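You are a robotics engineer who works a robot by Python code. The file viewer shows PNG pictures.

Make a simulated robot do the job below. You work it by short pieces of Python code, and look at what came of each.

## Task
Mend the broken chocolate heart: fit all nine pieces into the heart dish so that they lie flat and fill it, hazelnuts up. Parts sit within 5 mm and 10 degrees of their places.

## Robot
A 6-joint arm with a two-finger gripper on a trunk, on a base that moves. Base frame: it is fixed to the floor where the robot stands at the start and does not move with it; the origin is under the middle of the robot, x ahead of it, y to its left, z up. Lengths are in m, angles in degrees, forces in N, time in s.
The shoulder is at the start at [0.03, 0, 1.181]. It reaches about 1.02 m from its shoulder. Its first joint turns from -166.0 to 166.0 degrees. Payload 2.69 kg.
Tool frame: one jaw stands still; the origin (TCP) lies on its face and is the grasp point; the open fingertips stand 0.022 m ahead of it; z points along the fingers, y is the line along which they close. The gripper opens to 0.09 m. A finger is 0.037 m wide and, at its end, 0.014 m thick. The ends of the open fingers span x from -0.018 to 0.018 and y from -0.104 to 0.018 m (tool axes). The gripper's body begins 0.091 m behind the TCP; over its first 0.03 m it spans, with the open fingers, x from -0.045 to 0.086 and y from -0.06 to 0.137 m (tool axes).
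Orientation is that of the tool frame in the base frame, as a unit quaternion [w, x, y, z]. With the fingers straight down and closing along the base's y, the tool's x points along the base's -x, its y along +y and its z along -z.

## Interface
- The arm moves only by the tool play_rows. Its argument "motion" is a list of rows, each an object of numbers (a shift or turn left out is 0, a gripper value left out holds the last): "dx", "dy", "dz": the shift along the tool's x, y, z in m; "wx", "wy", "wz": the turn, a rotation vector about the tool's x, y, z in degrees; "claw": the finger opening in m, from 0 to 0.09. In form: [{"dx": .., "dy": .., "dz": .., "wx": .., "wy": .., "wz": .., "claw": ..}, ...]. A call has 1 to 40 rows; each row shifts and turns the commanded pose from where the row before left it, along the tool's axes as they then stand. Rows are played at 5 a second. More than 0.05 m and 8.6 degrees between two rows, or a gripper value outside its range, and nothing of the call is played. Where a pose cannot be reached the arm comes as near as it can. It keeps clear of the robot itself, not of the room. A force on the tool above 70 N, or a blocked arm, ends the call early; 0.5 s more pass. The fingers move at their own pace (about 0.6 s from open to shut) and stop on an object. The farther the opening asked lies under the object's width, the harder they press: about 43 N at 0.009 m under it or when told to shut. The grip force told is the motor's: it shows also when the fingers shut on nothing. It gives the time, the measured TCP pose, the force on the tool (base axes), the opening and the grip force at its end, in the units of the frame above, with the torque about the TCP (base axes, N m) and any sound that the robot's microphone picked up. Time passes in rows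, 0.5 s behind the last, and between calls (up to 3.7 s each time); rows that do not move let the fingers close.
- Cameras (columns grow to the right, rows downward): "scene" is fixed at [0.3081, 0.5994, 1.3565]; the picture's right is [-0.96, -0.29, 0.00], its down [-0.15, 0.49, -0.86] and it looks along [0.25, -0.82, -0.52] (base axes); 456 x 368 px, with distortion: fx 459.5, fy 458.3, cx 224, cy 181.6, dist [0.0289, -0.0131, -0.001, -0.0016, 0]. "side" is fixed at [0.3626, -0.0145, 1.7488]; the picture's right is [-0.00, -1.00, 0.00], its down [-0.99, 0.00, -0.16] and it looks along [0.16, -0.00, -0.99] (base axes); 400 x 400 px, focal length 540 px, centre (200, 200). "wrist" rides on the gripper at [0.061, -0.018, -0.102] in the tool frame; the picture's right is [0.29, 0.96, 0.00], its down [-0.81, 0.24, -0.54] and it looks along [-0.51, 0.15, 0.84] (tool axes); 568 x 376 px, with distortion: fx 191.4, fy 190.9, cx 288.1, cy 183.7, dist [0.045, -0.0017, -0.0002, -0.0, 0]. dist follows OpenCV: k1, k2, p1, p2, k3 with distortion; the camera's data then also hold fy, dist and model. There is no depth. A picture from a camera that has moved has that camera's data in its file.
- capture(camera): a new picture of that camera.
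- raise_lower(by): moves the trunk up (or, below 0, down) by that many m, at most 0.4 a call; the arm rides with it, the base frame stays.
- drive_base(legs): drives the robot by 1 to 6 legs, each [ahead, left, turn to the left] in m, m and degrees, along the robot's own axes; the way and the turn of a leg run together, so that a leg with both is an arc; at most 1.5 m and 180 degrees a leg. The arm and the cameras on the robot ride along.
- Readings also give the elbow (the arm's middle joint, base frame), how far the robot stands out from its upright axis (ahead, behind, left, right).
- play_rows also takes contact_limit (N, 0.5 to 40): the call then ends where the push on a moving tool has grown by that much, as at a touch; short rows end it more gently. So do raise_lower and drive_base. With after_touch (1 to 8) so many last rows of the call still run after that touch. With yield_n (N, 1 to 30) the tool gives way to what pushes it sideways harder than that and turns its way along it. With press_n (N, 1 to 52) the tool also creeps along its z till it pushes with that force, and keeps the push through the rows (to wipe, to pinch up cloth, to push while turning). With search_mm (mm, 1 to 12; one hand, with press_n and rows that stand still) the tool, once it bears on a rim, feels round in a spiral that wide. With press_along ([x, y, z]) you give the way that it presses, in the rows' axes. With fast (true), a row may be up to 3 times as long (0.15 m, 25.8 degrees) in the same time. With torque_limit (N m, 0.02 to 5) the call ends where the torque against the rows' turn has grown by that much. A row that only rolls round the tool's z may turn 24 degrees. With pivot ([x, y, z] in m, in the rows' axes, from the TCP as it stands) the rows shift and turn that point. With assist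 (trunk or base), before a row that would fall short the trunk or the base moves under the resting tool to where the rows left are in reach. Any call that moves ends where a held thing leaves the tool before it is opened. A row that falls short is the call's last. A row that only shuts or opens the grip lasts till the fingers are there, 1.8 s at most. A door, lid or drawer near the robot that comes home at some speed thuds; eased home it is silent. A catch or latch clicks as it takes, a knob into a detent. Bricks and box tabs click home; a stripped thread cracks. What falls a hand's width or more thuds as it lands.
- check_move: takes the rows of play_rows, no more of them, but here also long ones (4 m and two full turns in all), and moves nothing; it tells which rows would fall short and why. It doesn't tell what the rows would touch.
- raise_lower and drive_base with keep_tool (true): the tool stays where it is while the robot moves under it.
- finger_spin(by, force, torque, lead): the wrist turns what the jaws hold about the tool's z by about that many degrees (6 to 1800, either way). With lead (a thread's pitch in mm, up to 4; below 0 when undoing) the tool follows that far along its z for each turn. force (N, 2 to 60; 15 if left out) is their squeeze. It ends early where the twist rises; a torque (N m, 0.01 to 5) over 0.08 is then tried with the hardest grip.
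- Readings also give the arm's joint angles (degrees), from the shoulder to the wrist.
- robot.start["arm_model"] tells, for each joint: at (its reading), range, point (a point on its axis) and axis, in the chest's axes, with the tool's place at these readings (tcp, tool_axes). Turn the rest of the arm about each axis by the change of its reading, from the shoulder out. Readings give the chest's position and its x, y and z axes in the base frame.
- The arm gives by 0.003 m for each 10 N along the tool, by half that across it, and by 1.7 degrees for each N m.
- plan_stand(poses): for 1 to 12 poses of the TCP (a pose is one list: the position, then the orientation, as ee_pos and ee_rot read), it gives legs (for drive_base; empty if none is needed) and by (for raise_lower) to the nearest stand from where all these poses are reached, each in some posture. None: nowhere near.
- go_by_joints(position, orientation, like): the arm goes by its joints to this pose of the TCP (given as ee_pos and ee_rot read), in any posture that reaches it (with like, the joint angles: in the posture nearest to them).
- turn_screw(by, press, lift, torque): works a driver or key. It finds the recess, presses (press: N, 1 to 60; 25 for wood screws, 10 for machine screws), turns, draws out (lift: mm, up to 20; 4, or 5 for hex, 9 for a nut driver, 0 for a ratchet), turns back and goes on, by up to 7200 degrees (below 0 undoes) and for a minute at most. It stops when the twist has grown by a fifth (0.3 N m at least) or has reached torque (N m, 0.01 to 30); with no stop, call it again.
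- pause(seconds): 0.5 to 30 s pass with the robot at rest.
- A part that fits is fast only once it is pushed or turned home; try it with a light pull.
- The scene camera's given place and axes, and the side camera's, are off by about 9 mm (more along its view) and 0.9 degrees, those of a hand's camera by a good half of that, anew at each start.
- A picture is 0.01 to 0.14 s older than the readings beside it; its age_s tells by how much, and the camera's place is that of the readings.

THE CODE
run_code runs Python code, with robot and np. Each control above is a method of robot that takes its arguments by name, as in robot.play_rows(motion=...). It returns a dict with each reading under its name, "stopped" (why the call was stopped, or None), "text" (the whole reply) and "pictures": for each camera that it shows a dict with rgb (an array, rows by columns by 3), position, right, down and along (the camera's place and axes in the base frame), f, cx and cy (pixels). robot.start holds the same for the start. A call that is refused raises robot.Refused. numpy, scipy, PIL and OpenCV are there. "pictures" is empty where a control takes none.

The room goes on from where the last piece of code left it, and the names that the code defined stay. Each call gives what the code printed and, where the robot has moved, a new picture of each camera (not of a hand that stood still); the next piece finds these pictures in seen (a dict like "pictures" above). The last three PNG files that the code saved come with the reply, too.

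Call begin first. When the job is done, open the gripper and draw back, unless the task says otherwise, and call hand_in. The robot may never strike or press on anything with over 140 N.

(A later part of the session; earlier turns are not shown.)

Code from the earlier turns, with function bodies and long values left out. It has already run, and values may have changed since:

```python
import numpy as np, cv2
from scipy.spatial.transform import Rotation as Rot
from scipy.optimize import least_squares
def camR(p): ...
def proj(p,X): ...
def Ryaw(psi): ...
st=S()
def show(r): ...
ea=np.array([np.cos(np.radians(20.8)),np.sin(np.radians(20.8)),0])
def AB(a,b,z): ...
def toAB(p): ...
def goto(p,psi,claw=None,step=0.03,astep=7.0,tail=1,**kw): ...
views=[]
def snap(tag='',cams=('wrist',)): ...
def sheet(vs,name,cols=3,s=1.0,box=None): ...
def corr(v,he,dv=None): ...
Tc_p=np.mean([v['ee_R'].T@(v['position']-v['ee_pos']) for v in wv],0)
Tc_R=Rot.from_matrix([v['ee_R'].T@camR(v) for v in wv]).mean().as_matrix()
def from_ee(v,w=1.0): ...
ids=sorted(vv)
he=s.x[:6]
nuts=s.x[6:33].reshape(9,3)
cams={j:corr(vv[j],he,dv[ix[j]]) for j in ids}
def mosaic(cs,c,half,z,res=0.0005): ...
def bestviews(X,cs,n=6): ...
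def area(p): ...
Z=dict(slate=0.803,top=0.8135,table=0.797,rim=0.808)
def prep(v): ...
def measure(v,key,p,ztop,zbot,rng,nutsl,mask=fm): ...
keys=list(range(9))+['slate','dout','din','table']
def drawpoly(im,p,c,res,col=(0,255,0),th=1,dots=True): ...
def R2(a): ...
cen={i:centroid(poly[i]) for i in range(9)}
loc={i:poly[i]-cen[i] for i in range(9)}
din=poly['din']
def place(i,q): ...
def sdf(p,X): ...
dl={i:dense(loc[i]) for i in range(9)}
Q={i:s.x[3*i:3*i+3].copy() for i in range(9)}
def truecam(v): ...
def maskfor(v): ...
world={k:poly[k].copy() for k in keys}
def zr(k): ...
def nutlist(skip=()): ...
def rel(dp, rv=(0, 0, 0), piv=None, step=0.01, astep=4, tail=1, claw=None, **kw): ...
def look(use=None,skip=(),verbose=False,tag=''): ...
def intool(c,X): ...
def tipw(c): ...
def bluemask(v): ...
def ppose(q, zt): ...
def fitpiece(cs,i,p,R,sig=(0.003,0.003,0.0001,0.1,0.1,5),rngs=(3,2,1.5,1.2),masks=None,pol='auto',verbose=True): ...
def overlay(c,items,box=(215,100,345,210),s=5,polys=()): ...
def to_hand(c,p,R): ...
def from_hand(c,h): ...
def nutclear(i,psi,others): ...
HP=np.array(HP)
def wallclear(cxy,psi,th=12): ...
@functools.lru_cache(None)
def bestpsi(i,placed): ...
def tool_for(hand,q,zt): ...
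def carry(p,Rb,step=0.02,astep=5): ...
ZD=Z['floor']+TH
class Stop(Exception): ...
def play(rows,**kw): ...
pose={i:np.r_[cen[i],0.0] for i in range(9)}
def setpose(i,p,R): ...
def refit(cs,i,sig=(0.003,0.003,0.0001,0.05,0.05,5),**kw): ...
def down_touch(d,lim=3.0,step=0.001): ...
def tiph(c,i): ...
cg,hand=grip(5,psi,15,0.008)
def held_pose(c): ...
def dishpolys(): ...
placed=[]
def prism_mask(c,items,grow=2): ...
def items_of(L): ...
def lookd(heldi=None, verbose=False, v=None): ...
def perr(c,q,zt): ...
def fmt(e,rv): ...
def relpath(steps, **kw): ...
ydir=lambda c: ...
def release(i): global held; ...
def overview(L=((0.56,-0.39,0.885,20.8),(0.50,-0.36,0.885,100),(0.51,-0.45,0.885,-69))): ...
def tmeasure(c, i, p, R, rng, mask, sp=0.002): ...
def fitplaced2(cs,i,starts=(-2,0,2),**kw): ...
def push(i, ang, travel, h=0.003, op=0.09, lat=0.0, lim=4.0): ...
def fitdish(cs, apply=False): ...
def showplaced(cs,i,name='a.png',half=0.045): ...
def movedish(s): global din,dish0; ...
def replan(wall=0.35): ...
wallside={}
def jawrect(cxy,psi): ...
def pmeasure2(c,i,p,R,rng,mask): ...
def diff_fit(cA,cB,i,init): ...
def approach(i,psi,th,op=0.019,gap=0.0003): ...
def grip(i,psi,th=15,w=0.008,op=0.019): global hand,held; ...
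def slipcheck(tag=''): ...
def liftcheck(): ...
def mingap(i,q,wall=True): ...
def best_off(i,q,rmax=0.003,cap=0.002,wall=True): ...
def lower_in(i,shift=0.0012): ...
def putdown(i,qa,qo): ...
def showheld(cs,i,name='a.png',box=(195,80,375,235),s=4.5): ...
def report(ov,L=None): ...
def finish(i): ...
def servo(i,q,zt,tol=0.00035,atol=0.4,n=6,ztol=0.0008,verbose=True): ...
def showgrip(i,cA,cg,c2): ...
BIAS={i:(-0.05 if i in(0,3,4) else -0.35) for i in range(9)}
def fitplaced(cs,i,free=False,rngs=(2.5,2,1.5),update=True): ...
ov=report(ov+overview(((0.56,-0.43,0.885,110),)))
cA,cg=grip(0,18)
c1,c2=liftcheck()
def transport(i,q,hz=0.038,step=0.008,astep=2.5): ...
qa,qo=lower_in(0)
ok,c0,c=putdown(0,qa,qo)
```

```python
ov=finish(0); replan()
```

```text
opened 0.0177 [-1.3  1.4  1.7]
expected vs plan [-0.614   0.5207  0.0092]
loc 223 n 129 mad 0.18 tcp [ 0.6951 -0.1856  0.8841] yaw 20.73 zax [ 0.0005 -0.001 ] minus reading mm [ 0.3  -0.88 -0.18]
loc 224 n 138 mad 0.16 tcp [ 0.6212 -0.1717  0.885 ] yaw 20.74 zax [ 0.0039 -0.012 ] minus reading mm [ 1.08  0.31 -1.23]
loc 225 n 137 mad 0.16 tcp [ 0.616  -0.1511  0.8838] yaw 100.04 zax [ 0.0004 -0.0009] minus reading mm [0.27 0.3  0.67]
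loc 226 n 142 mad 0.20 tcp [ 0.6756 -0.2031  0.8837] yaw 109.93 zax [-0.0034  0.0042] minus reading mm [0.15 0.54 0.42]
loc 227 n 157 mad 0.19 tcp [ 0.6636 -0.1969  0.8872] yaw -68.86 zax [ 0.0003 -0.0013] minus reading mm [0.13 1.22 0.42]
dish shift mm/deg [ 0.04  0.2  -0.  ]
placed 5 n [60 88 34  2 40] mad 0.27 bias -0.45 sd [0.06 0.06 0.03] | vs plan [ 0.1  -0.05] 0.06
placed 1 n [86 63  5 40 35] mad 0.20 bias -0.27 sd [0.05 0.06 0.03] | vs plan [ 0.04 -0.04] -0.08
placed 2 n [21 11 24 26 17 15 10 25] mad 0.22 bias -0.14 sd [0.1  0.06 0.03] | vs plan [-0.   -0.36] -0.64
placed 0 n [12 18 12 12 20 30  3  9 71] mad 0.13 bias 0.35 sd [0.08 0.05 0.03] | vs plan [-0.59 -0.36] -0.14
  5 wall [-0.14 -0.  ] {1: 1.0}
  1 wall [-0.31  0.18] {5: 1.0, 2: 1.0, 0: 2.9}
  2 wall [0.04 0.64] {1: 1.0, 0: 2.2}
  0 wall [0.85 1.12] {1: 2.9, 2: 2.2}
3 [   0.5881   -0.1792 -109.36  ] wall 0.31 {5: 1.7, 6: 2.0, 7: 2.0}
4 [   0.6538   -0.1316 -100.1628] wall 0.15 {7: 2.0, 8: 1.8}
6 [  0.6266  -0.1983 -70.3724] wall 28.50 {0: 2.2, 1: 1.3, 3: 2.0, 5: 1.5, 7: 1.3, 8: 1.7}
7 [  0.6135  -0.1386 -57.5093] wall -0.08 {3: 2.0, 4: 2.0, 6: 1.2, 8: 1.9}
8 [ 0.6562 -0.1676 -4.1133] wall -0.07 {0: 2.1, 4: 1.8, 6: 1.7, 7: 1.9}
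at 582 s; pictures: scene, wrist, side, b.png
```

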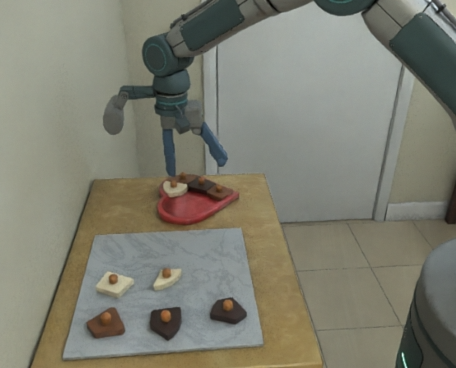

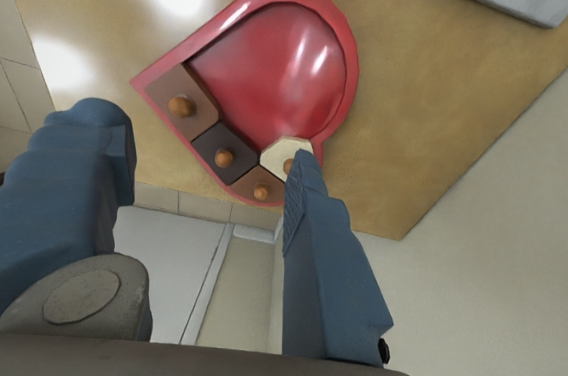

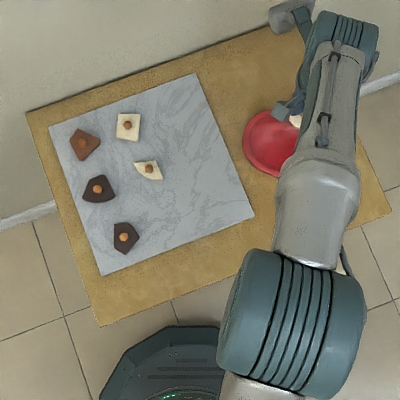

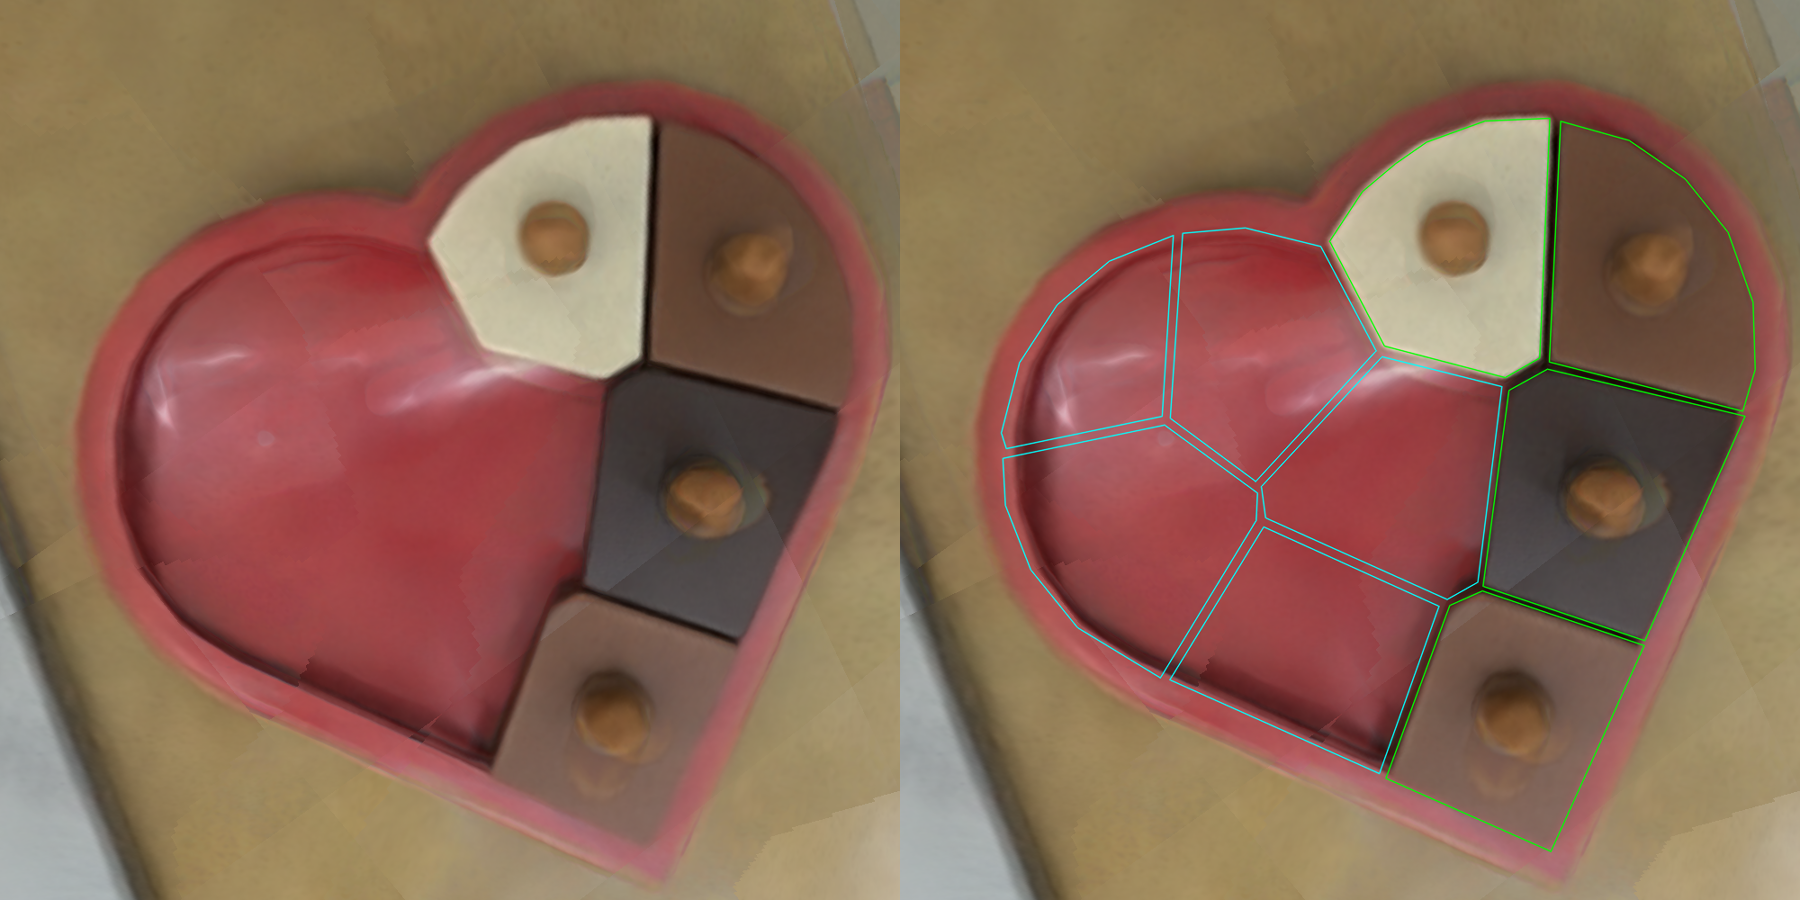

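```python
BIAS.update({0:0.35,3:0.35,4:0.35,2:-0.2,1:-0.27,5:-0.42,6:-0.3,7:-0.27,8:-0.27})
INF={i:(0.00035 if i in(0,3,4) else -0.0001) for i in range(9)}
def mingap(i,q,wall=True):
    X=dl[i]@R2(q[2]).T+q[:2]; G=[sdf(world[k],X).min()-INF[k] for k in placed if k!=i]
    if wall: G.append((-sdf(din,X)).min())
    return min(G+[0.01])-INF[i]
def replan(wall=0.35):
    free=[i for i in range(9) if i not in placed]
    for i in placed: Q[i]=pose[i].copy()
    def f(x):
        q=dict(Q)
        for n,i in enumerate(free): q[i]=x[3*n:3*n+3]
        out=[]
        for i in free:
            X=dl[i]@R2(q[i][2]).T+q[i][:2]
            gw=(-sdf(din,X)-INF[i])*1e3; gp=(np.min([sdf(place(k,q[k]),X)-INF[k] for k in range(9) if k!=i],0)-INF[i])*1e3
            out+=[np.where(wallside[i],(gw-wall)*np.where(gw<wall,4,1.5),0),np.where(wallside[i],0,np.minimum(gp-2.5,0)*np.abs(np.minimum(gp-2.5,0))**0.5)]
        return np.concatenate(out)
    s=least_squares(f,np.concatenate([Q[i] for i in free]),x_scale=[.001,.001,1]*len(free))
    for n,i in enumerate(free): Q[i]=s.x[3*n:3*n+3].copy()
    for i in free:
        X=dl[i]@R2(Q[i][2]).T+Q[i][:2]
        g={k:(sdf(place(k,Q[k]),X).min()-INF[k]-INF[i])*1e3 for k in range(9) if k!=i}
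        print(i,Q[i],'wall %.2f'%(((-sdf(din,X)).min()-INF[i])*1e3),{k:round(float(v),1) for k,v in g.items() if v<5})
def localize2(v,use,mask,skip,marks,mask2,rngs=(3,2,1.5),verbose=False):
    base=from_ee(v,0.5); d=np.zeros(6); prep(v); base['sm']=v['sm']
    for nr,rng in enumerate(rngs+((1.5,) if marks else ())):
        c=corr(base,he,d); Xs=[];U=[];N=[];Wt=[]
        for k in use:
            zt,zb=zr(k); p=world[k]; m=measure(c,k,p,zt,zb,rng,nutlist(skip),mask)
            xy=p[m['E']]*(1-m['S'][:,None])+p[(m['E']+1)%len(p)]*m['S'][:,None]
            Xs.append(np.c_[xy,np.where(m['lvl']==1,zt,zb)]);U.append(m['uv']);N.append(m['n'])
            Wt.append(np.where(m['lvl']==1,1/0.25,1/0.4 if k!='dout' else 1/0.7)*(0.35 if k=='table' else 1))
        if nr>0:
            for k in marks:
                p,R=ppose(pose[k],ZD); m=tmeasure(c,k,p,R,rng,mask2,0.003)
                if len(m[0]): Xs.append(m[0]@R.T+p);U.append(m[1]-m[2]*BIAS[k]);N.append(m[2]);Wt.append(np.full(len(m[0]),1/0.33))
        Xs,U,N,Wt=np.vstack(Xs),np.vstack(U),np.vstack(N),np.concatenate(Wt)
        for it in range(4):
            f=lambda d:((proj(corr(base,he,d),Xs)-U)*N).sum(1)
            r=f(d); J=np.array([(f(d+e*1e-6)-r)/1e-6 for e in np.eye(6)]).T
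            w=Wt**2/(1+(r*Wt/1.5)**2)*0.3; pr=np.array([1/0.0007**2]*3+[1/np.radians(0.15)**2]*3)
            d=d-np.linalg.solve(J.T@(J*w[:,None])+np.diag(pr),J.T@(w*r)+pr*d)
    c=corr(base,he,d); c['d']=d
    Rn=camR(c)@Rot.from_rotvec(he[3:]).as_matrix().T; pn=c['position']-Rn@he[:3]
    c['tR']=Rn@Tc_R.T; c['tp']=pn-c['tR']@Tc_p; c['mad']=np.median(np.abs(r)); c['n']=len(r)
    if verbose: print('loc',v['id'],'n',len(r),'mad %.2f'%c['mad'],'tcp',c['tp'],'minus reading mm',np.round((c['tp']-v['ee_pos'])*1e3,2))
    return c
def lookd(heldi=None,verbose=False,v=None,marks=None):
    v=v or snap('dish'); c0=truecam(v); it=items_of([k for k in placed if k!=heldi]); hi=[]
    if heldi is not None:
        c0['tp']=v['ee_pos'];c0['tR']=v['ee_R']; hi=[(heldi,*from_hand(c0,hand))]
    m0=maskfor(v).copy()
    if v['width']<0.015: m0|=bluemask(v)
    m=(m0|prism_mask(c0,it+hi,0)).astype(np.uint8); m2=(m0|prism_mask(c0,hi,0)).astype(np.uint8)
    sk=placed+([heldi] if heldi is not None else [])
    if marks is None: marks=[k for k in placed if k!=heldi] if heldi is not None else []
    return localize2(v,[k for k in keys if k not in sk],m,sk,marks,m2,verbose=verbose)
pl=list(placed); placed.remove(0)
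for j in (216,217,218,219,220): lookd(0,True,views[j],[]); lookd(0,True,views[j])
placed[:]=pl
replan()
cA,cg=grip(8,116); c1,c2=liftcheck(); showgrip(8,cA,cg,c2)
```

```text
loc 216 n 107 mad 0.22 tcp [ 0.6734 -0.2106  0.8555] minus reading mm [-0.11 -0.35 -0.91]
loc 216 n 189 mad 0.21 tcp [ 0.6734 -0.2107  0.8554] minus reading mm [-0.08 -0.42 -1.  ]
loc 217 n 74 mad 0.23 tcp [ 0.673  -0.212   0.8416] minus reading mm [ 0.54  0.48 -0.04]
loc 217 n 140 mad 0.23 tcp [ 0.673  -0.2119  0.8416] minus reading mm [ 0.52  0.58 -0.02]
loc 218 n 72 mad 0.22 tcp [ 0.6731 -0.212   0.8415] minus reading mm [0.55 0.48 0.05]
loc 218 n 137 mad 0.23 tcp [ 0.673  -0.2119  0.8416] minus reading mm [0.53 0.6  0.08]
loc 219 n 74 mad 0.16 tcp [ 0.6739 -0.21    0.8421] minus reading mm [ 1.55  0.85 -0.18]
loc 219 n 140 mad 0.20 tcp [ 0.6738 -0.2099  0.8421] minus reading mm [ 1.55  0.9  -0.19]
loc 220 n 77 mad 0.20 tcp [ 0.6736 -0.2096  0.8408] minus reading mm [-0.13  0.14  0.07]
loc 220 n 142 mad 0.21 tcp [ 0.6736 -0.2095  0.8407] minus reading mm [-0.12  0.19  0.05]
3 [   0.5884   -0.1794 -109.3788] wall 0.25 {5: 1.4, 6: 1.8, 7: 1.7}
4 [   0.6537   -0.132  -100.3795] wall 0.10 {7: 1.7, 8: 1.5}
6 [  0.6268  -0.1986 -70.5703] wall 28.54 {0: 1.7, 1: 1.3, 3: 1.8, 5: 1.8, 7: 1.7, 8: 1.7}
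7 [  0.6134  -0.1386 -57.398 ] wall -0.05 {3: 1.8, 4: 1.7, 6: 1.7, 8: 2.2}
8 [ 0.6562 -0.1679 -4.5636] wall 0.05 {0: 1.6, 4: 1.5, 6: 1.7, 7: 2.2}
pos [0.4515 0.1086 0.8615] yaw 116.21 zax [-0.2363 -0.1097 -0.9655] F [-0.8, 0.2, -0.1] w 0.0184 g 0.1 J [-15.6, 29.5, 0.0, 112.9, -3.1, 52.5, -98.4] stop None
piece 8 n 58 edges [ 7  9 15 16 10  1] mad 0.10 shift mm [ 0.03 -0.08  0.  ] deg [0.   0.   0.43] sd [0.1  0.08 0.1 ] [0.05 0.05 0.46]
approach err mm [-0.08  0.46 -0.17]
  touch: stopped in row 7: 
touched True tip h 1.63
  touch: stopped in row 3: 
touched True tip h 1.23 [0.1 0.3 0.5]
tip h 1.86 w 0.0132 g 24.7 F [-0.2 -0.8  1.1]
piece 8 n 34 edges [ 7  3  5 16  3  0] mad 0.17 shift mm [-1.05 -0.04  0.02] deg [ 0.    0.   -0.49] sd [0.16 0.1  0.1 ] [0.05 0.05 0.5 ]
  diff fit n [11  5  7 24  4  0] mad 0.18 moved [-1.14 -0.09 -0.48]  abs fit moved [-1.05 -0.04 -0.49]
in hand mm [ -0.4024 -10.0287  24.3567]
lift w 0.0132 g 25.4 piece 8 n 32 edges [ 7  3  5 16  1  0] mad 0.19 shift mm [ 1.02 -0.58  0.43] deg [ 1.45  2.58 -0.51] sd [0.38 0.22 0.72] [2.37 1.85 0.81]
wiggle w 0.0132 g 24.9 piece 8 n 31 edges [ 7  3  5 15  1  0] mad 0.17 shift mm [ 1.   -0.57  0.34] deg [ 1.37  2.85 -0.46] sd [0.38 0.22 0.72] [2.38 1.86 0.81]
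at 605 s; pictures: scene, wrist, side, a.png
```

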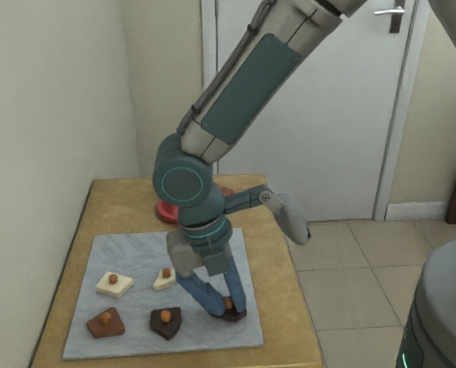

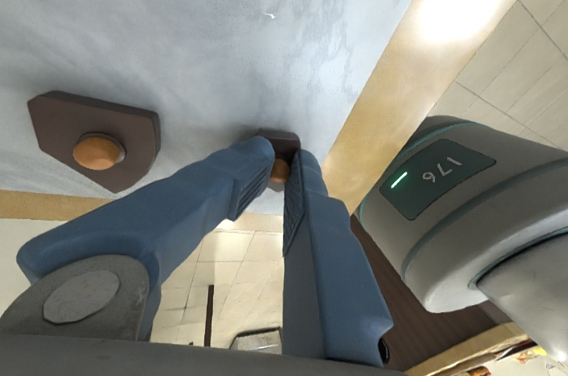

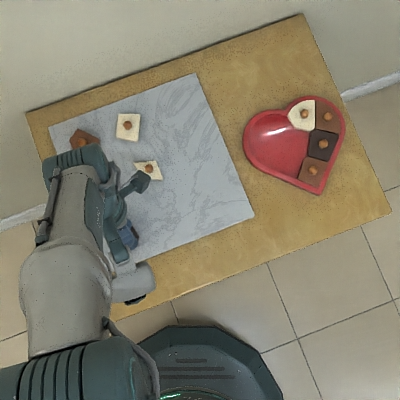

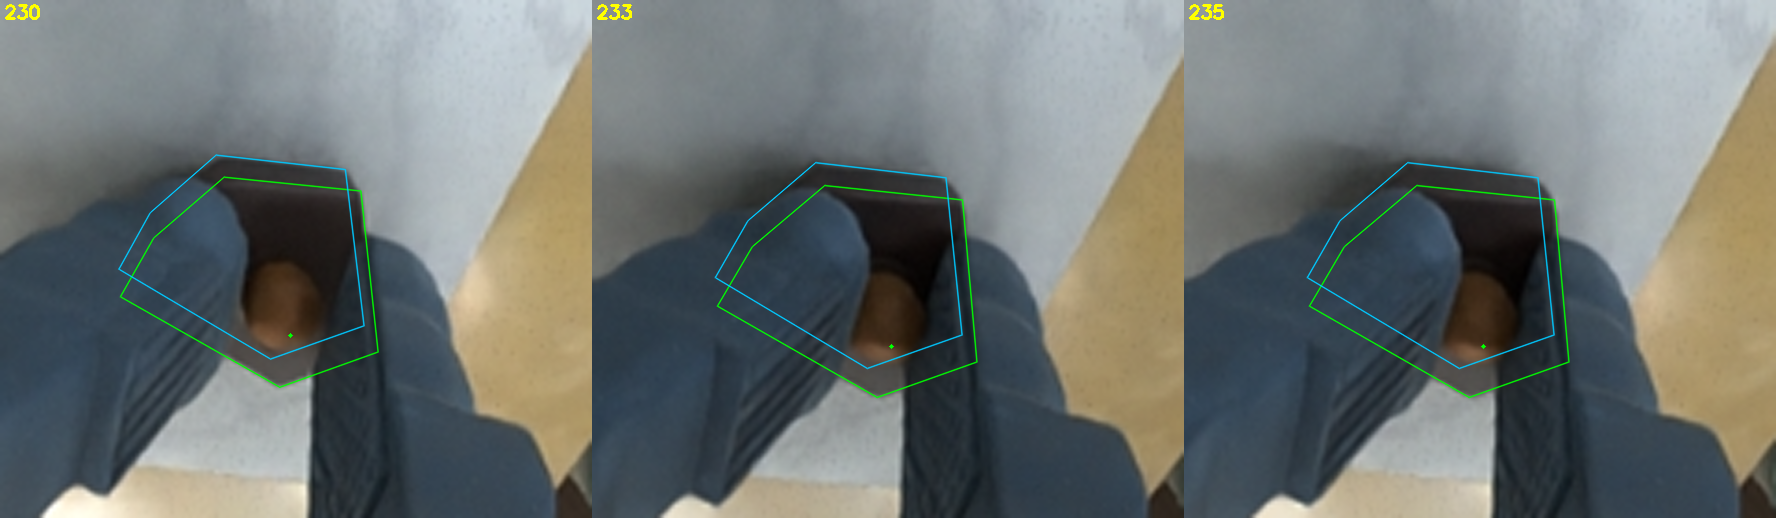

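```python
def norm_depth(cg,i,w=0.7):
    global hand
    dh=(tiph(cg,i)-0.9)*1e-3*w; p,R=from_hand(cg,hand); ray=p-cg['position']; ray/=-ray[2]
    hand=to_hand(cg,p-ray*dh,R); print('in hand mm',hand[0]*1e3)
norm_depth(cg,8)
rel([0,0,0.001])
for k in range(2):
    rel([0.005,-0.018,0],(0,0,4),step=0.02,astep=5); rel([-0.005,0.018,0],(0,0,-4),step=0.02,astep=5); slipcheck('quick')
qa,qo=lower_in(8); transport(8,qo)
ok,c0,c=putdown(8,qa,qo); print(ok); showheld([c0,c],8)
```

```text
in hand mm [ -0.0397 -10.0843  23.64  ]
quick w 0.0132 g 25.2 piece 8 n 32 edges [ 7  3  5 15  2  0] mad 0.19 shift mm [ 1.05 -0.59  0.38] deg [1.4  2.46 0.01] sd [0.37 0.23 0.72] [2.39 1.84 0.8 ]
quick w 0.0132 g 24.5 piece 8 n 33 edges [ 8  3  5 15  2  0] mad 0.14 shift mm [ 0.05 -0.1   0.18] deg [ 1.08 -0.07  0.44] sd [0.4  0.2  0.72] [2.23 1.72 0.77]
aim [-1.1115 -0.4522  0.    ] gap 1.18 lowering offset [-2.1115 -0.4522  0.    ] gap 2.15
pos [ 0.6508 -0.1701  0.8791] yaw 112.04 zax [-0.251  -0.096  -0.9632] F [0.3, -0.4, -0.9] w 0.0132 g 25.2 J [12.2, 51.6, 0.0, 66.5, -8.7, 74.9, -121.0] stop None
   servo 0 err mm [ -0.22  -1.05 -13.53] deg [0.02 0.05 0.18] n 180 F [0.4, 0.2, -0.4]
   servo 1 err mm [-0.05  0.38 -0.03] deg [0.05 0.05 0.2 ] n 161 F [0.5, 0.2, -0.1]
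   servo 0 err mm [-0.1   0.34 -9.56] deg [0.07 0.07 0.21] n 163 F [0.5, 0.7, -0.8]
   servo 1 err mm [-0.06 -0.44  0.06] deg [0.09 0.06 0.19] n 146 F [0.9, -0.1, -0.3]
lowered err mm [-0.68 -0.68 -0.43] deg [0.15 0.09 0.12] [ 0.5  0.2 -0.4] w 0.0132
   servo 0 err mm [ 0.32 -0.66 -0.93] deg [0.16 0.08 0.13] n 125 F [0.5, -0.3, 0.0]
   servo 1 err mm [ 0.26  0.44 -0.11] deg [0.12 0.02 0.14] n 121 F [0.3, 0.4, 0.6]
   servo 2 err mm [-0.    0.1   0.02] deg [0.11 0.08 0.13] n 127 F [-0.5, 0.0, -0.8]
  touch: stopped in row 5: 
down True err mm [ 0.4  -0.05  0.35] deg [0.13 0.07 0.16] [0.7 0.3 1.2] mad 0.22
True
at 636 s; pictures: scene, wrist, side, a.png
```

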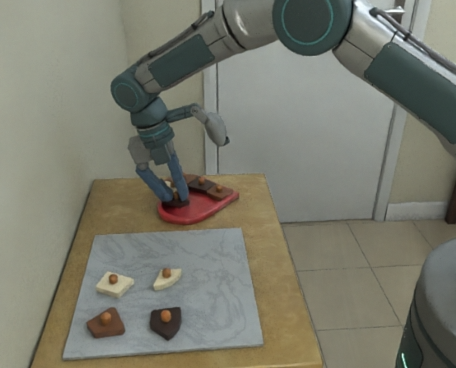

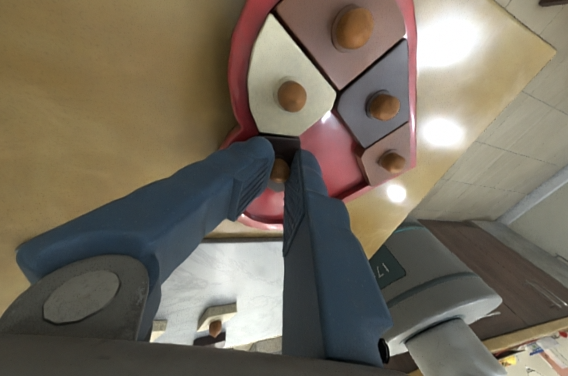

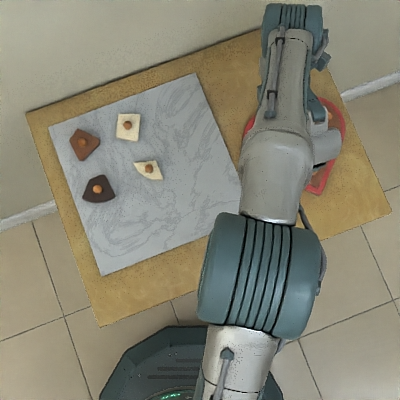

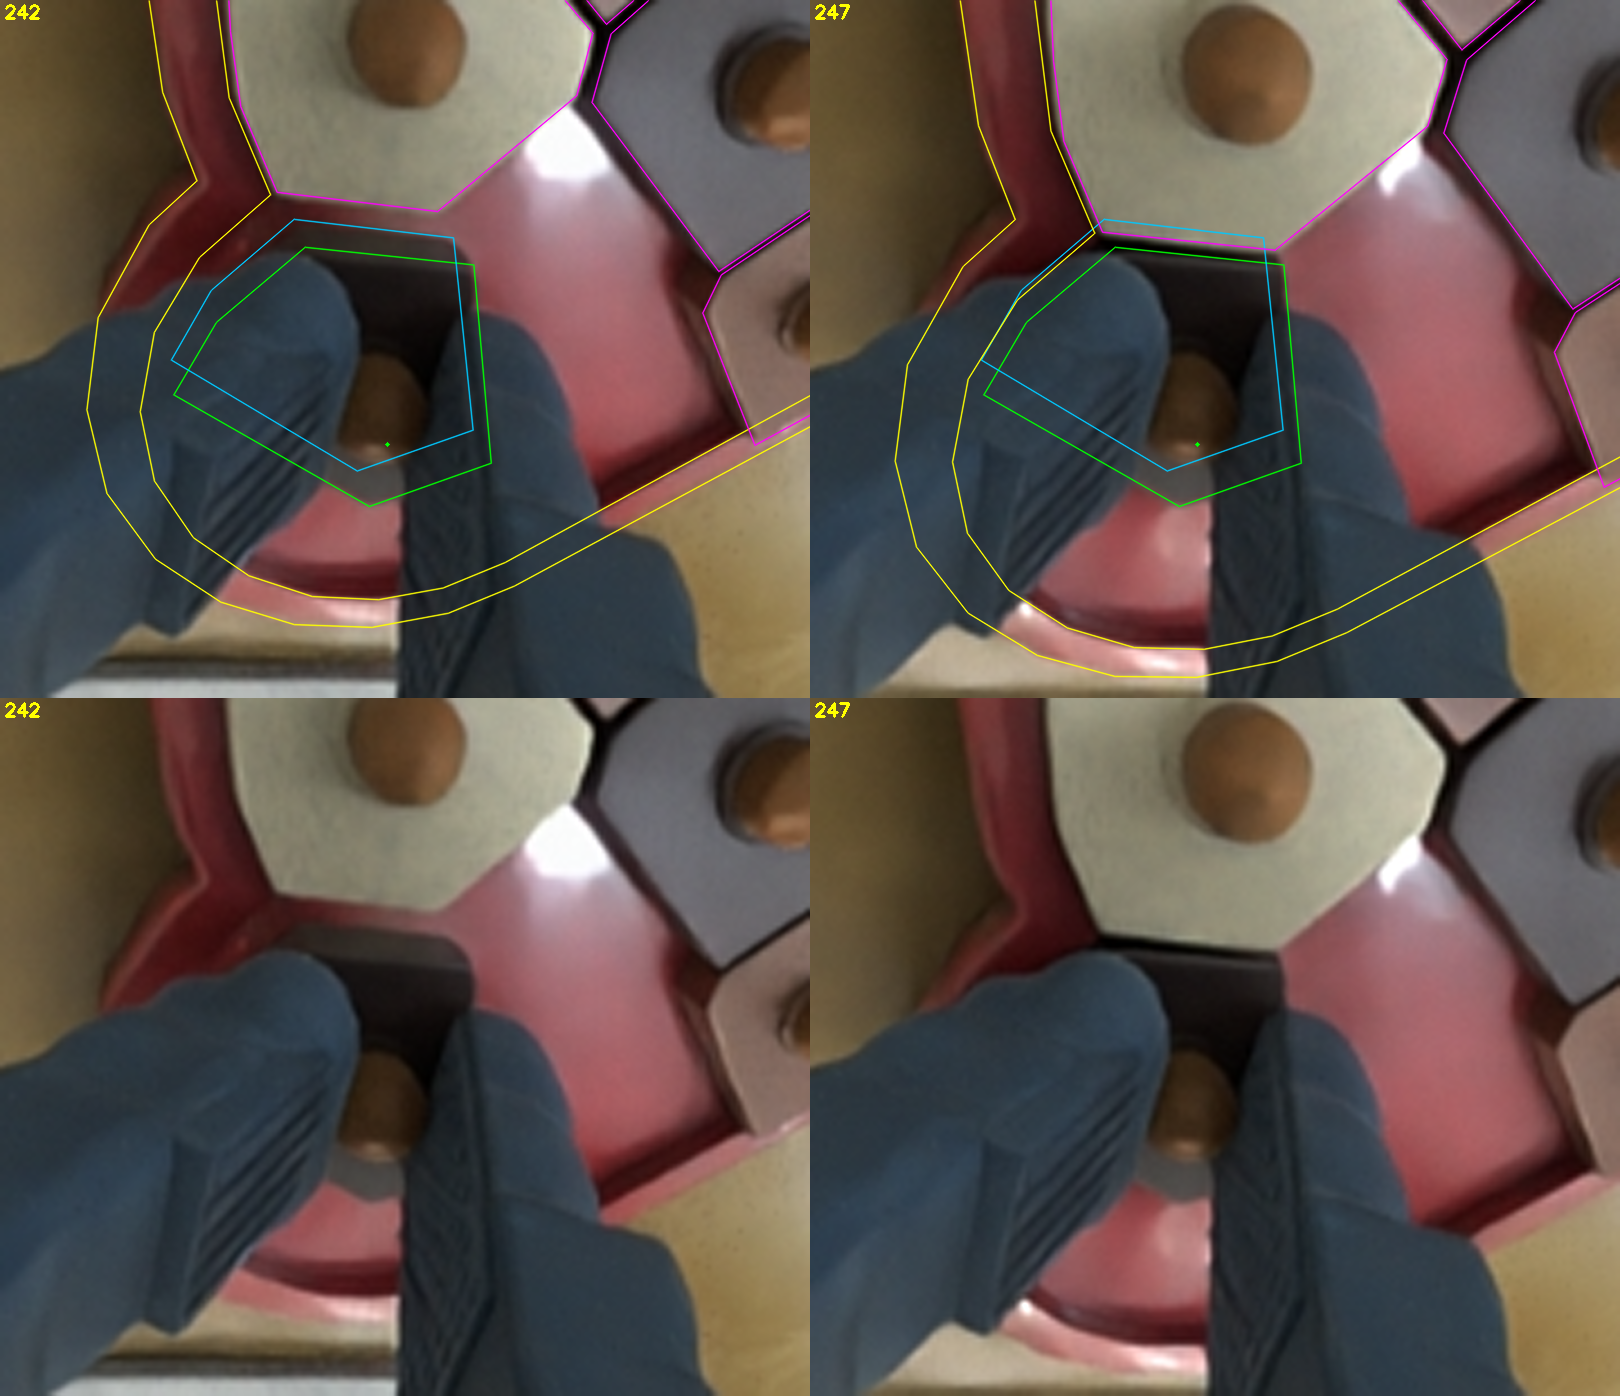

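```python
OV=((0.56,-0.43,0.885,110),(0.52,-0.36,0.885,100),(0.52,-0.38,0.885,20.8),(0.61,-0.37,0.885,20.8),(0.55,-0.39,0.885,-69))
ov=finish(8); replan()
```

```text
opened 0.0172 [0.3 0.4 0. ]
expected vs plan [-0.5927 -0.0178 -0.1429]
loc 250 n 142 mad 0.26 tcp [ 0.6758 -0.2032  0.8844] minus reading mm [-0.45 -0.75 -0.27]
loc 251 n 134 mad 0.14 tcp [ 0.6138 -0.1516  0.885 ] minus reading mm [-0.14  0.25  0.61]
loc 252 n 136 mad 0.19 tcp [ 0.6204 -0.1713  0.8843] minus reading mm [-0.79 -0.16 -0.12]
loc 253 n 140 mad 0.19 tcp [ 0.7014 -0.1291  0.8856] minus reading mm [-0.43 -0.13  0.28]
loc 254 n 126 mad 0.16 tcp [ 0.6526 -0.1708  0.8857] minus reading mm [-0.11 -0.91 -0.07]
dish shift mm/deg [ 0.11 -0.05  0.03]
placed 5 n [66 86 34  2 38] mad 0.30 bias -0.35 sd [0.06 0.06 0.03] | vs plan [-0.03  0.01] 0.27
placed 1 n [86 45  0 20 34] mad 0.16 bias -0.21 sd [0.07 0.06 0.03] | vs plan [0.07 0.1 ] 0.06
placed 2 n [21  9 18 15 11 18 11 25] mad 0.15 bias -0.10 sd [0.1  0.07 0.03] | vs plan [ 0.06 -0.  ] -0.10
placed 0 n [12 18 12 12 20 18  3  9 70] mad 0.15 bias 0.49 sd [0.09 0.05 0.03] | vs plan [-0.1   0.06] -0.12
placed 8 n [54 20 36 16 21 17] mad 0.22 bias -0.22 sd [0.09 0.07 0.03] | vs plan [-0.82 -0.49] 1.26
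  5 wall [-0.18 -0.01] {1: 1.0}
  1 wall [-0.16  0.3 ] {5: 1.0, 2: 0.9, 0: 2.7}
  2 wall [0.08 0.6 ] {1: 0.9, 0: 2.2}
  0 wall [0.93 1.18] {1: 2.7, 2: 2.2, 8: 1.5}
  8 wall [0.8  1.05] {0: 1.5}
3 [   0.5884   -0.1793 -109.3374] wall 0.22 {5: 1.6, 6: 1.6, 7: 1.9}
4 [   0.654    -0.1323 -100.8987] wall 0.18 {7: 1.7, 8: 1.4}
6 [  0.6265  -0.1987 -70.1594] wall 28.78 {0: 1.6, 1: 0.9, 3: 1.6, 5: 1.5, 7: 1.9, 8: 0.8}
7 [  0.6136  -0.1385 -57.6718] wall -0.05 {3: 1.9, 4: 1.7, 6: 1.9, 8: 1.9}
at 655 s; pictures: scene, wrist, side, b.png
```

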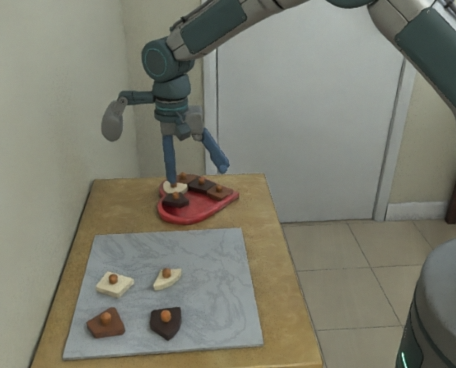

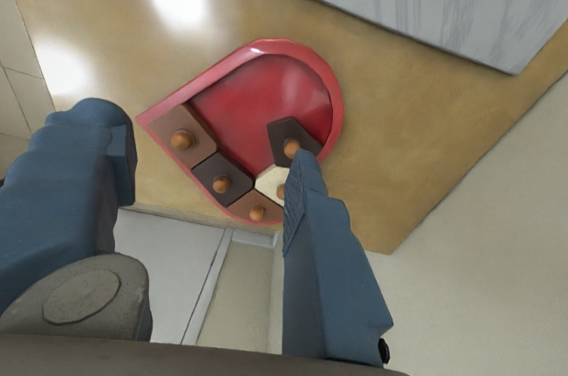

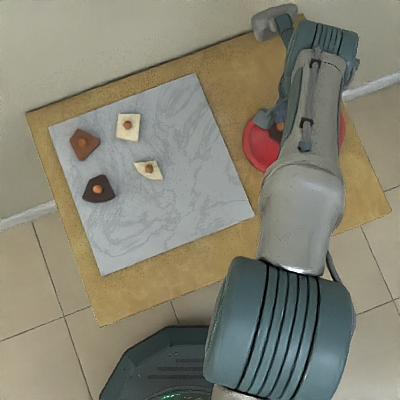

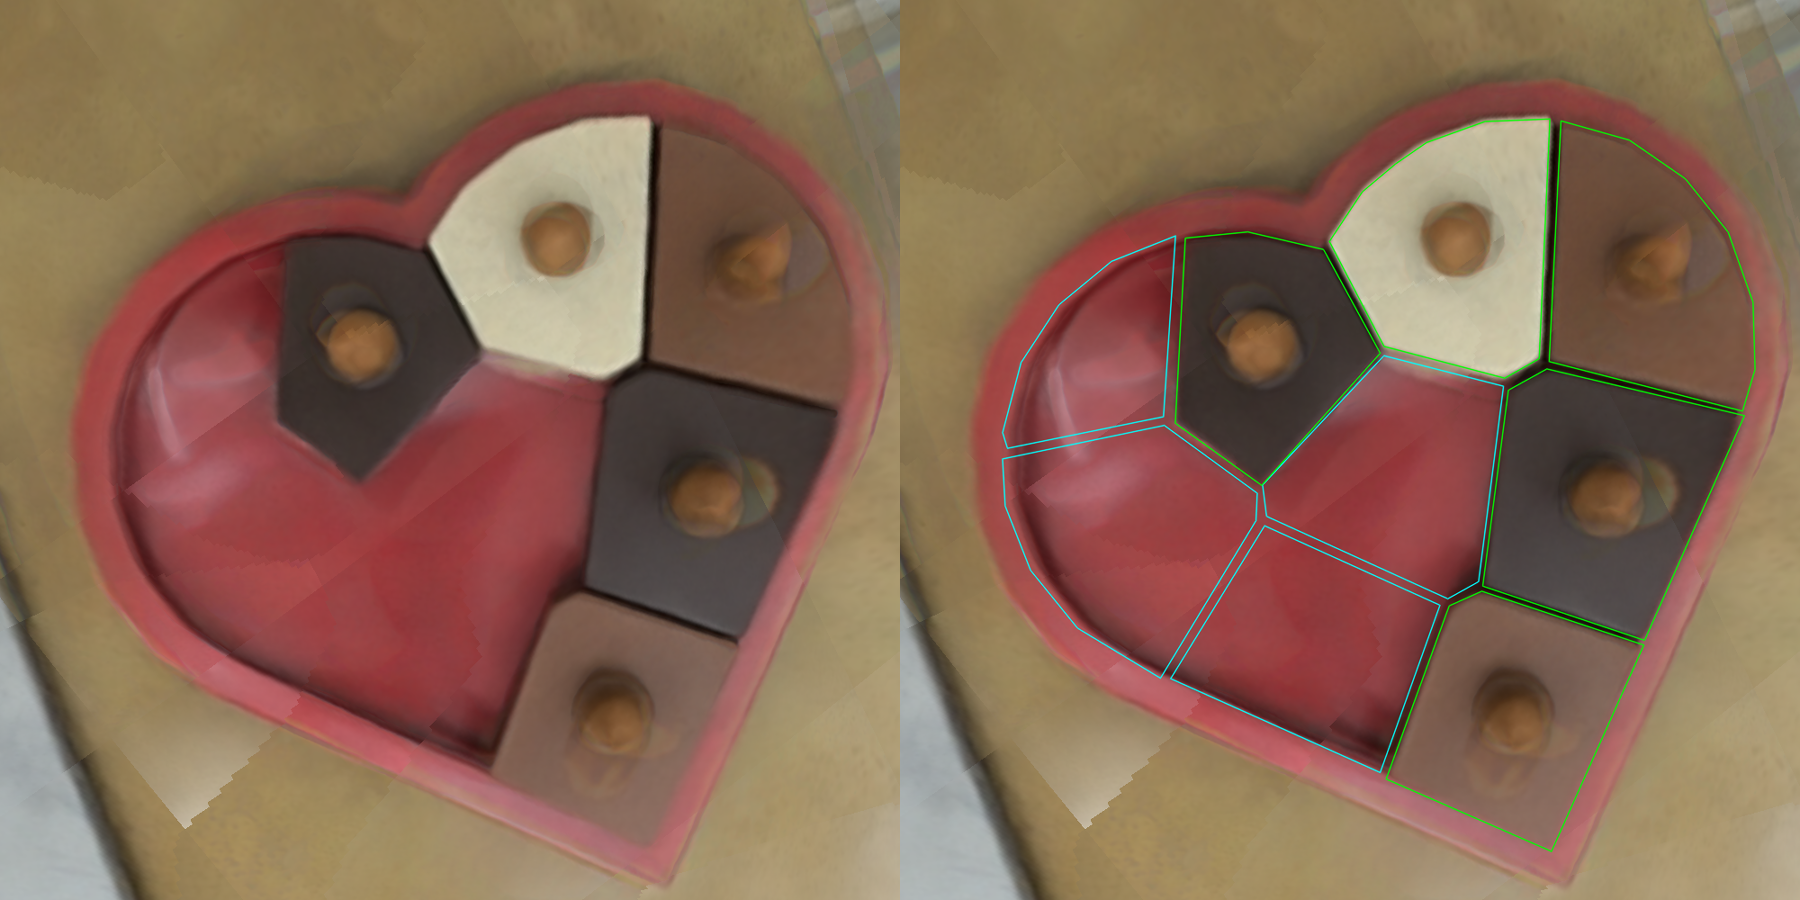

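```python
order=placed+[6,3,4,7]
for n,i in enumerate(order):
    if i in placed: continue
    print('piece',i,'turn %.0f'%Q[i][2],' '.join('%d:(%d,%d)'%(ps,1e3*nutclear(i,ps+Q[i][2],order[:n]),1e3*min(wallclear(cen[i],ps,15),wallclear(Q[i][:2],ps+Q[i][2],15))) for ps in (range(-110,141,5) if i not in(0,3,6) else range(0,45,2)) if -160<ps+Q[i][2]<130 and wallclear(cen[i],ps,15)>0.005))
# closer looks at the remaining pieces to refine their outlines
nv=[]
for a,b,z,ps in [(0.60,-0.09,0.875,20.8),(0.655,-0.05,0.875,20.8),(0.655,-0.10,0.875,20.8),(0.655,0.0,0.875,20.8),(0.62,0.0,0.875,65),(0.60,0.0,0.875,110.8),(0.60,-0.07,0.875,110.8),(0.585,-0.05,0.875,150),(0.56,-0.10,0.875,-50),(0.56,-0.05,0.875,-20)]:
    R=Ryaw(ps); p=AB(a,b,z); hp=np.vstack([HP,[(0.018,-0.104,0,0),(-0.018,-0.104,0,0)]]); wc=0.751-((hp[:,:3]@R.T+p)@ea+hp[:,3]).max()
    print(a,b,ps,'wall %.0f'%(wc*1e3))
```

```text
piece 6 turn -70 0:(0,15) 2:(1,18) 4:(2,21) 6:(2,25) 8:(3,28) 10:(3,32) 12:(3,36) 14:(4,40) 16:(4,40) 18:(4,38) 20:(4,36) 22:(3,34) 24:(2,32) 26:(1,30) 28:(0,28) 30:(-1,26) 32:(-2,24) 34:(-3,22) 36:(-5,20) 38:(-6,18) 40:(-8,16) 42:(-9,14) 44:(-8,12)
piece 3 turn -109 0:(5,14) 2:(5,17) 4:(5,20) 6:(5,24) 8:(4,27) 10:(4,31) 12:(3,35) 14:(3,38) 16:(2,39) 18:(2,37) 20:(1,35) 22:(0,33) 24:(0,31) 26:(0,29) 28:(0,27) 30:(1,25) 32:(1,23) 34:(2,21) 36:(3,19) 38:(4,17) 40:(5,15) 42:(6,13) 44:(7,11)
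piece 4 turn -101 -55:(-2,63) -50:(-4,62) -45:(-5,62) -40:(-4,63) -35:(-2,65) -30:(0,68) -25:(1,71) -20:(3,76) -15:(5,72) -10:(6,68) -5:(7,65) 0:(8,63) 5:(9,61) 10:(9,61) 15:(9,62) 20:(9,63) 25:(8,66) 30:(8,69) 35:(7,68) 40:(5,65) 45:(4,63) 50:(2,61) 55:(0,61) 60:(-1,62) 65:(-4,63) 70:(-6,66) 75:(-9,70) 80:(-12,73) 85:(-15,71) 90:(-15,69) 95:(-14,67) 100:(-14,66) 105:(-14,65) 110:(-14,65) 115:(-15,65) 120:(-15,66) 125:(-12,67) 130:(-10,68) 135:(-7,70) 140:(-4,72)
piece 7 turn -58 -100:(9,66) -95:(9,65) -90:(11,65) -85:(9,66) -80:(7,67) -75:(5,70) -70:(3,73) -65:(0,71) -60:(0,68) -55:(-1,66) -50:(0,65) -45:(1,65) -40:(2,66) -35:(3,68) -30:(4,70) -25:(4,74) -20:(4,79) -15:(3,84) -10:(1,90) -5:(-1,97) 0:(-5,103) 5:(-5,102) 10:(-4,101) 15:(-3,101) 20:(-2,103) 25:(-2,105) 30:(-2,108) 35:(-3,111) 40:(-4,106) 45:(-5,101) 50:(-6,97) 55:(-3,93) 60:(0,89) 65:(3,85) 70:(6,81) 75:(4,78) 80:(0,76) 85:(-2,73) 90:(-2,71) 95:(-1,70) 100:(0,68) 105:(0,68) 110:(0,67) 115:(0,68) 120:(-2,68) 125:(-5,69) 130:(-8,71) 135:(-11,73) 140:(-11,75)
0.6 -0.09 20.8 wall 86
0.655 -0.05 20.8 wall 31
0.655 -0.1 20.8 wall 31
0.655 0.0 20.8 wall 31
0.62 0.0 65 wall 46
0.6 0.0 110.8 wall 47
0.6 -0.07 110.8 wall 47
0.585 -0.05 150 wall 74
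0.56 -0.1 -50 wall 46
0.56 -0.05 -20 wall 66
at 655 s; pictures: none, as the robot has not moved
```

```python
nv=[]
goto(AB(0.55,-0.25,0.89),0,claw=0.019)
for a,b,z,ps in [(0.60,-0.09,0.875,20.8),(0.655,-0.10,0.875,20.8),(0.655,-0.03,0.875,20.8),(0.60,-0.02,0.875,20.8),(0.63,0.0,0.875,65),(0.63,0.015,0.875,110.8),(0.635,-0.07,0.875,110.8),(0.55,-0.07,0.875,110.8),(0.55,0.015,0.875,110.8),(0.585,-0.02,0.875,150),(0.585,-0.10,0.875,150)]:
    goto(AB(a,b,z),ps,step=0.02); nv.append(look(skip=placed,verbose=True))
goto(AB(0.54,-0.08,0.89),60)
def refine_outline(i,cs,topw=1.0,botw=0.3):
    p=world[i].copy(); p0=p.copy(); zt,zb=zr(i)
    for rng in (2,1.5,1.5):
        ms=[(c,measure(c,i,p,zt,zb,rng,nutlist(placed),maskfor(c))) for c in cs]
        ms=[(c,m) for c,m in ms if len(m['E'])]
        def f(x):
            q=x[:-1].reshape(-1,2); out=[]
            for c,m in ms:
                xy=q[m['E']]*(1-m['S'][:,None])+q[(m['E']+1)%len(q)]*m['S'][:,None]
                r=((proj(c,np.c_[xy,np.where(m['lvl']==1,zt,zb)])-m['uv'])*m['n']).sum(1)+np.where(m['lvl']==1,0,x[-1])
                out.append(r/0.25*np.where(m['lvl']==1,topw,botw))
            return np.r_[np.concatenate(out),(q-p0).ravel()/0.0007,x[-1]/0.3]
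        s=least_squares(f,np.r_[p.ravel(),0],x_scale=[0.001]*p.size+[1],loss='soft_l1'); p=s.x[:-1].reshape(-1,2)
    print(i,'bottom bias %.2f'%s.x[-1],'area',round(area(p0)*1e6),'->',round(area(p)*1e6),'vertex moves',np.round(np.linalg.norm(p-p0,axis=1)*1e3,2),'top n',np.bincount(np.concatenate([m['E'][m['lvl']==1] for c,m in ms]),minlength=len(p)))
    return p
newp={i:refine_outline(i,nv+[cams[j] for j in ids if j<25]) for i in (6,3,4,7)}
ims=[]
for i in (6,3,4,7):
    im=mosaic(bestviews(nuts[i],nv,4),nuts[i],0.04,Z['top'],0.00016).copy(); drawpoly(im,world[i],nuts[i],0.00016,(255,0,255),dots=False); drawpoly(im,newp[i],nuts[i],0.00016,dots=False); ims.append(im)
sheet(ims,'a.png',2)
```

```text
loc 255 n 155 mad 0.14 tcp [0.5928 0.13   0.8726] yaw 20.81 zax [-0.002  -0.0046] minus reading mm [-0.45  0.48  0.74]
loc 256 n 180 mad 0.18 tcp [0.6481 0.1392 0.8761] yaw 20.86 zax [-0.0025 -0.0038] minus reading mm [ 0.34  0.25 -0.83]
loc 257 n 143 mad 0.17 tcp [0.6238 0.2046 0.8742] yaw 20.94 zax [-0.0023 -0.0037] minus reading mm [-0.98 -0.07 -0.35]
loc 258 n 148 mad 0.23 tcp [0.5658 0.1946 0.8752] yaw 20.90 zax [-0.0014  0.0063] minus reading mm [-0.3   1.09  0.52]
loc 259 n 146 mad 0.24 tcp [0.5895 0.2244 0.8747] yaw 64.81 zax [-0.0006  0.0005] minus reading mm [ 0.04  0.08 -1.32]
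loc 260 n 158 mad 0.27 tcp [0.5834 0.2388 0.8735] yaw 110.79 zax [-0.0027 -0.0002] minus reading mm [-0.45  1.38 -1.25]
loc 261 n 175 mad 0.17 tcp [0.6179 0.1618 0.8749] yaw 110.94 zax [ 0.0023 -0.0032] minus reading mm [-0.07  0.03 -0.16]
loc 262 n 186 mad 0.17 tcp [0.5387 0.1297 0.8751] yaw 110.44 zax [-0.0092  0.0002] minus reading mm [-0.01  0.61 -0.82]
loc 263 n 154 mad 0.22 tcp [0.5083 0.2096 0.8739] yaw 110.84 zax [ 0.0011 -0.0068] minus reading mm [-0.19  0.83 -0.36]
loc 264 n 156 mad 0.23 tcp [0.5545 0.1902 0.8745] yaw 150.16 zax [-0.0055 -0.0026] minus reading mm [-0.74  0.36  0.35]
loc 265 n 197 mad 0.22 tcp [0.5819 0.1145 0.8752] yaw 150.16 zax [ 0.0013 -0.0022] minus reading mm [-0.26  1.59 -0.07]
6 bottom bias 0.18 area 1872 -> 1860 vertex moves [0.12 0.06 0.16 0.23 0.43 0.21] top n [ 93 176   9  28   7 129]
3 bottom bias -0.50 area 1850 -> 1873 vertex moves [0.09 0.5  0.41 0.08] top n [144  39 119 147]
4 bottom bias -0.46 area 1125 -> 1135 vertex moves [0.05 0.13 0.11 0.17 0.2  0.47 0.04] top n [ 47  35  32  47   6 111 172]
7 bottom bias -0.02 area 2021 -> 2024 vertex moves [0.19 0.03 0.07 0.2  0.02 0.21 0.02 0.22] top n [119 160  57  61  72  53  89   6]
at 685 s; pictures: scene, wrist, side, a.png
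```

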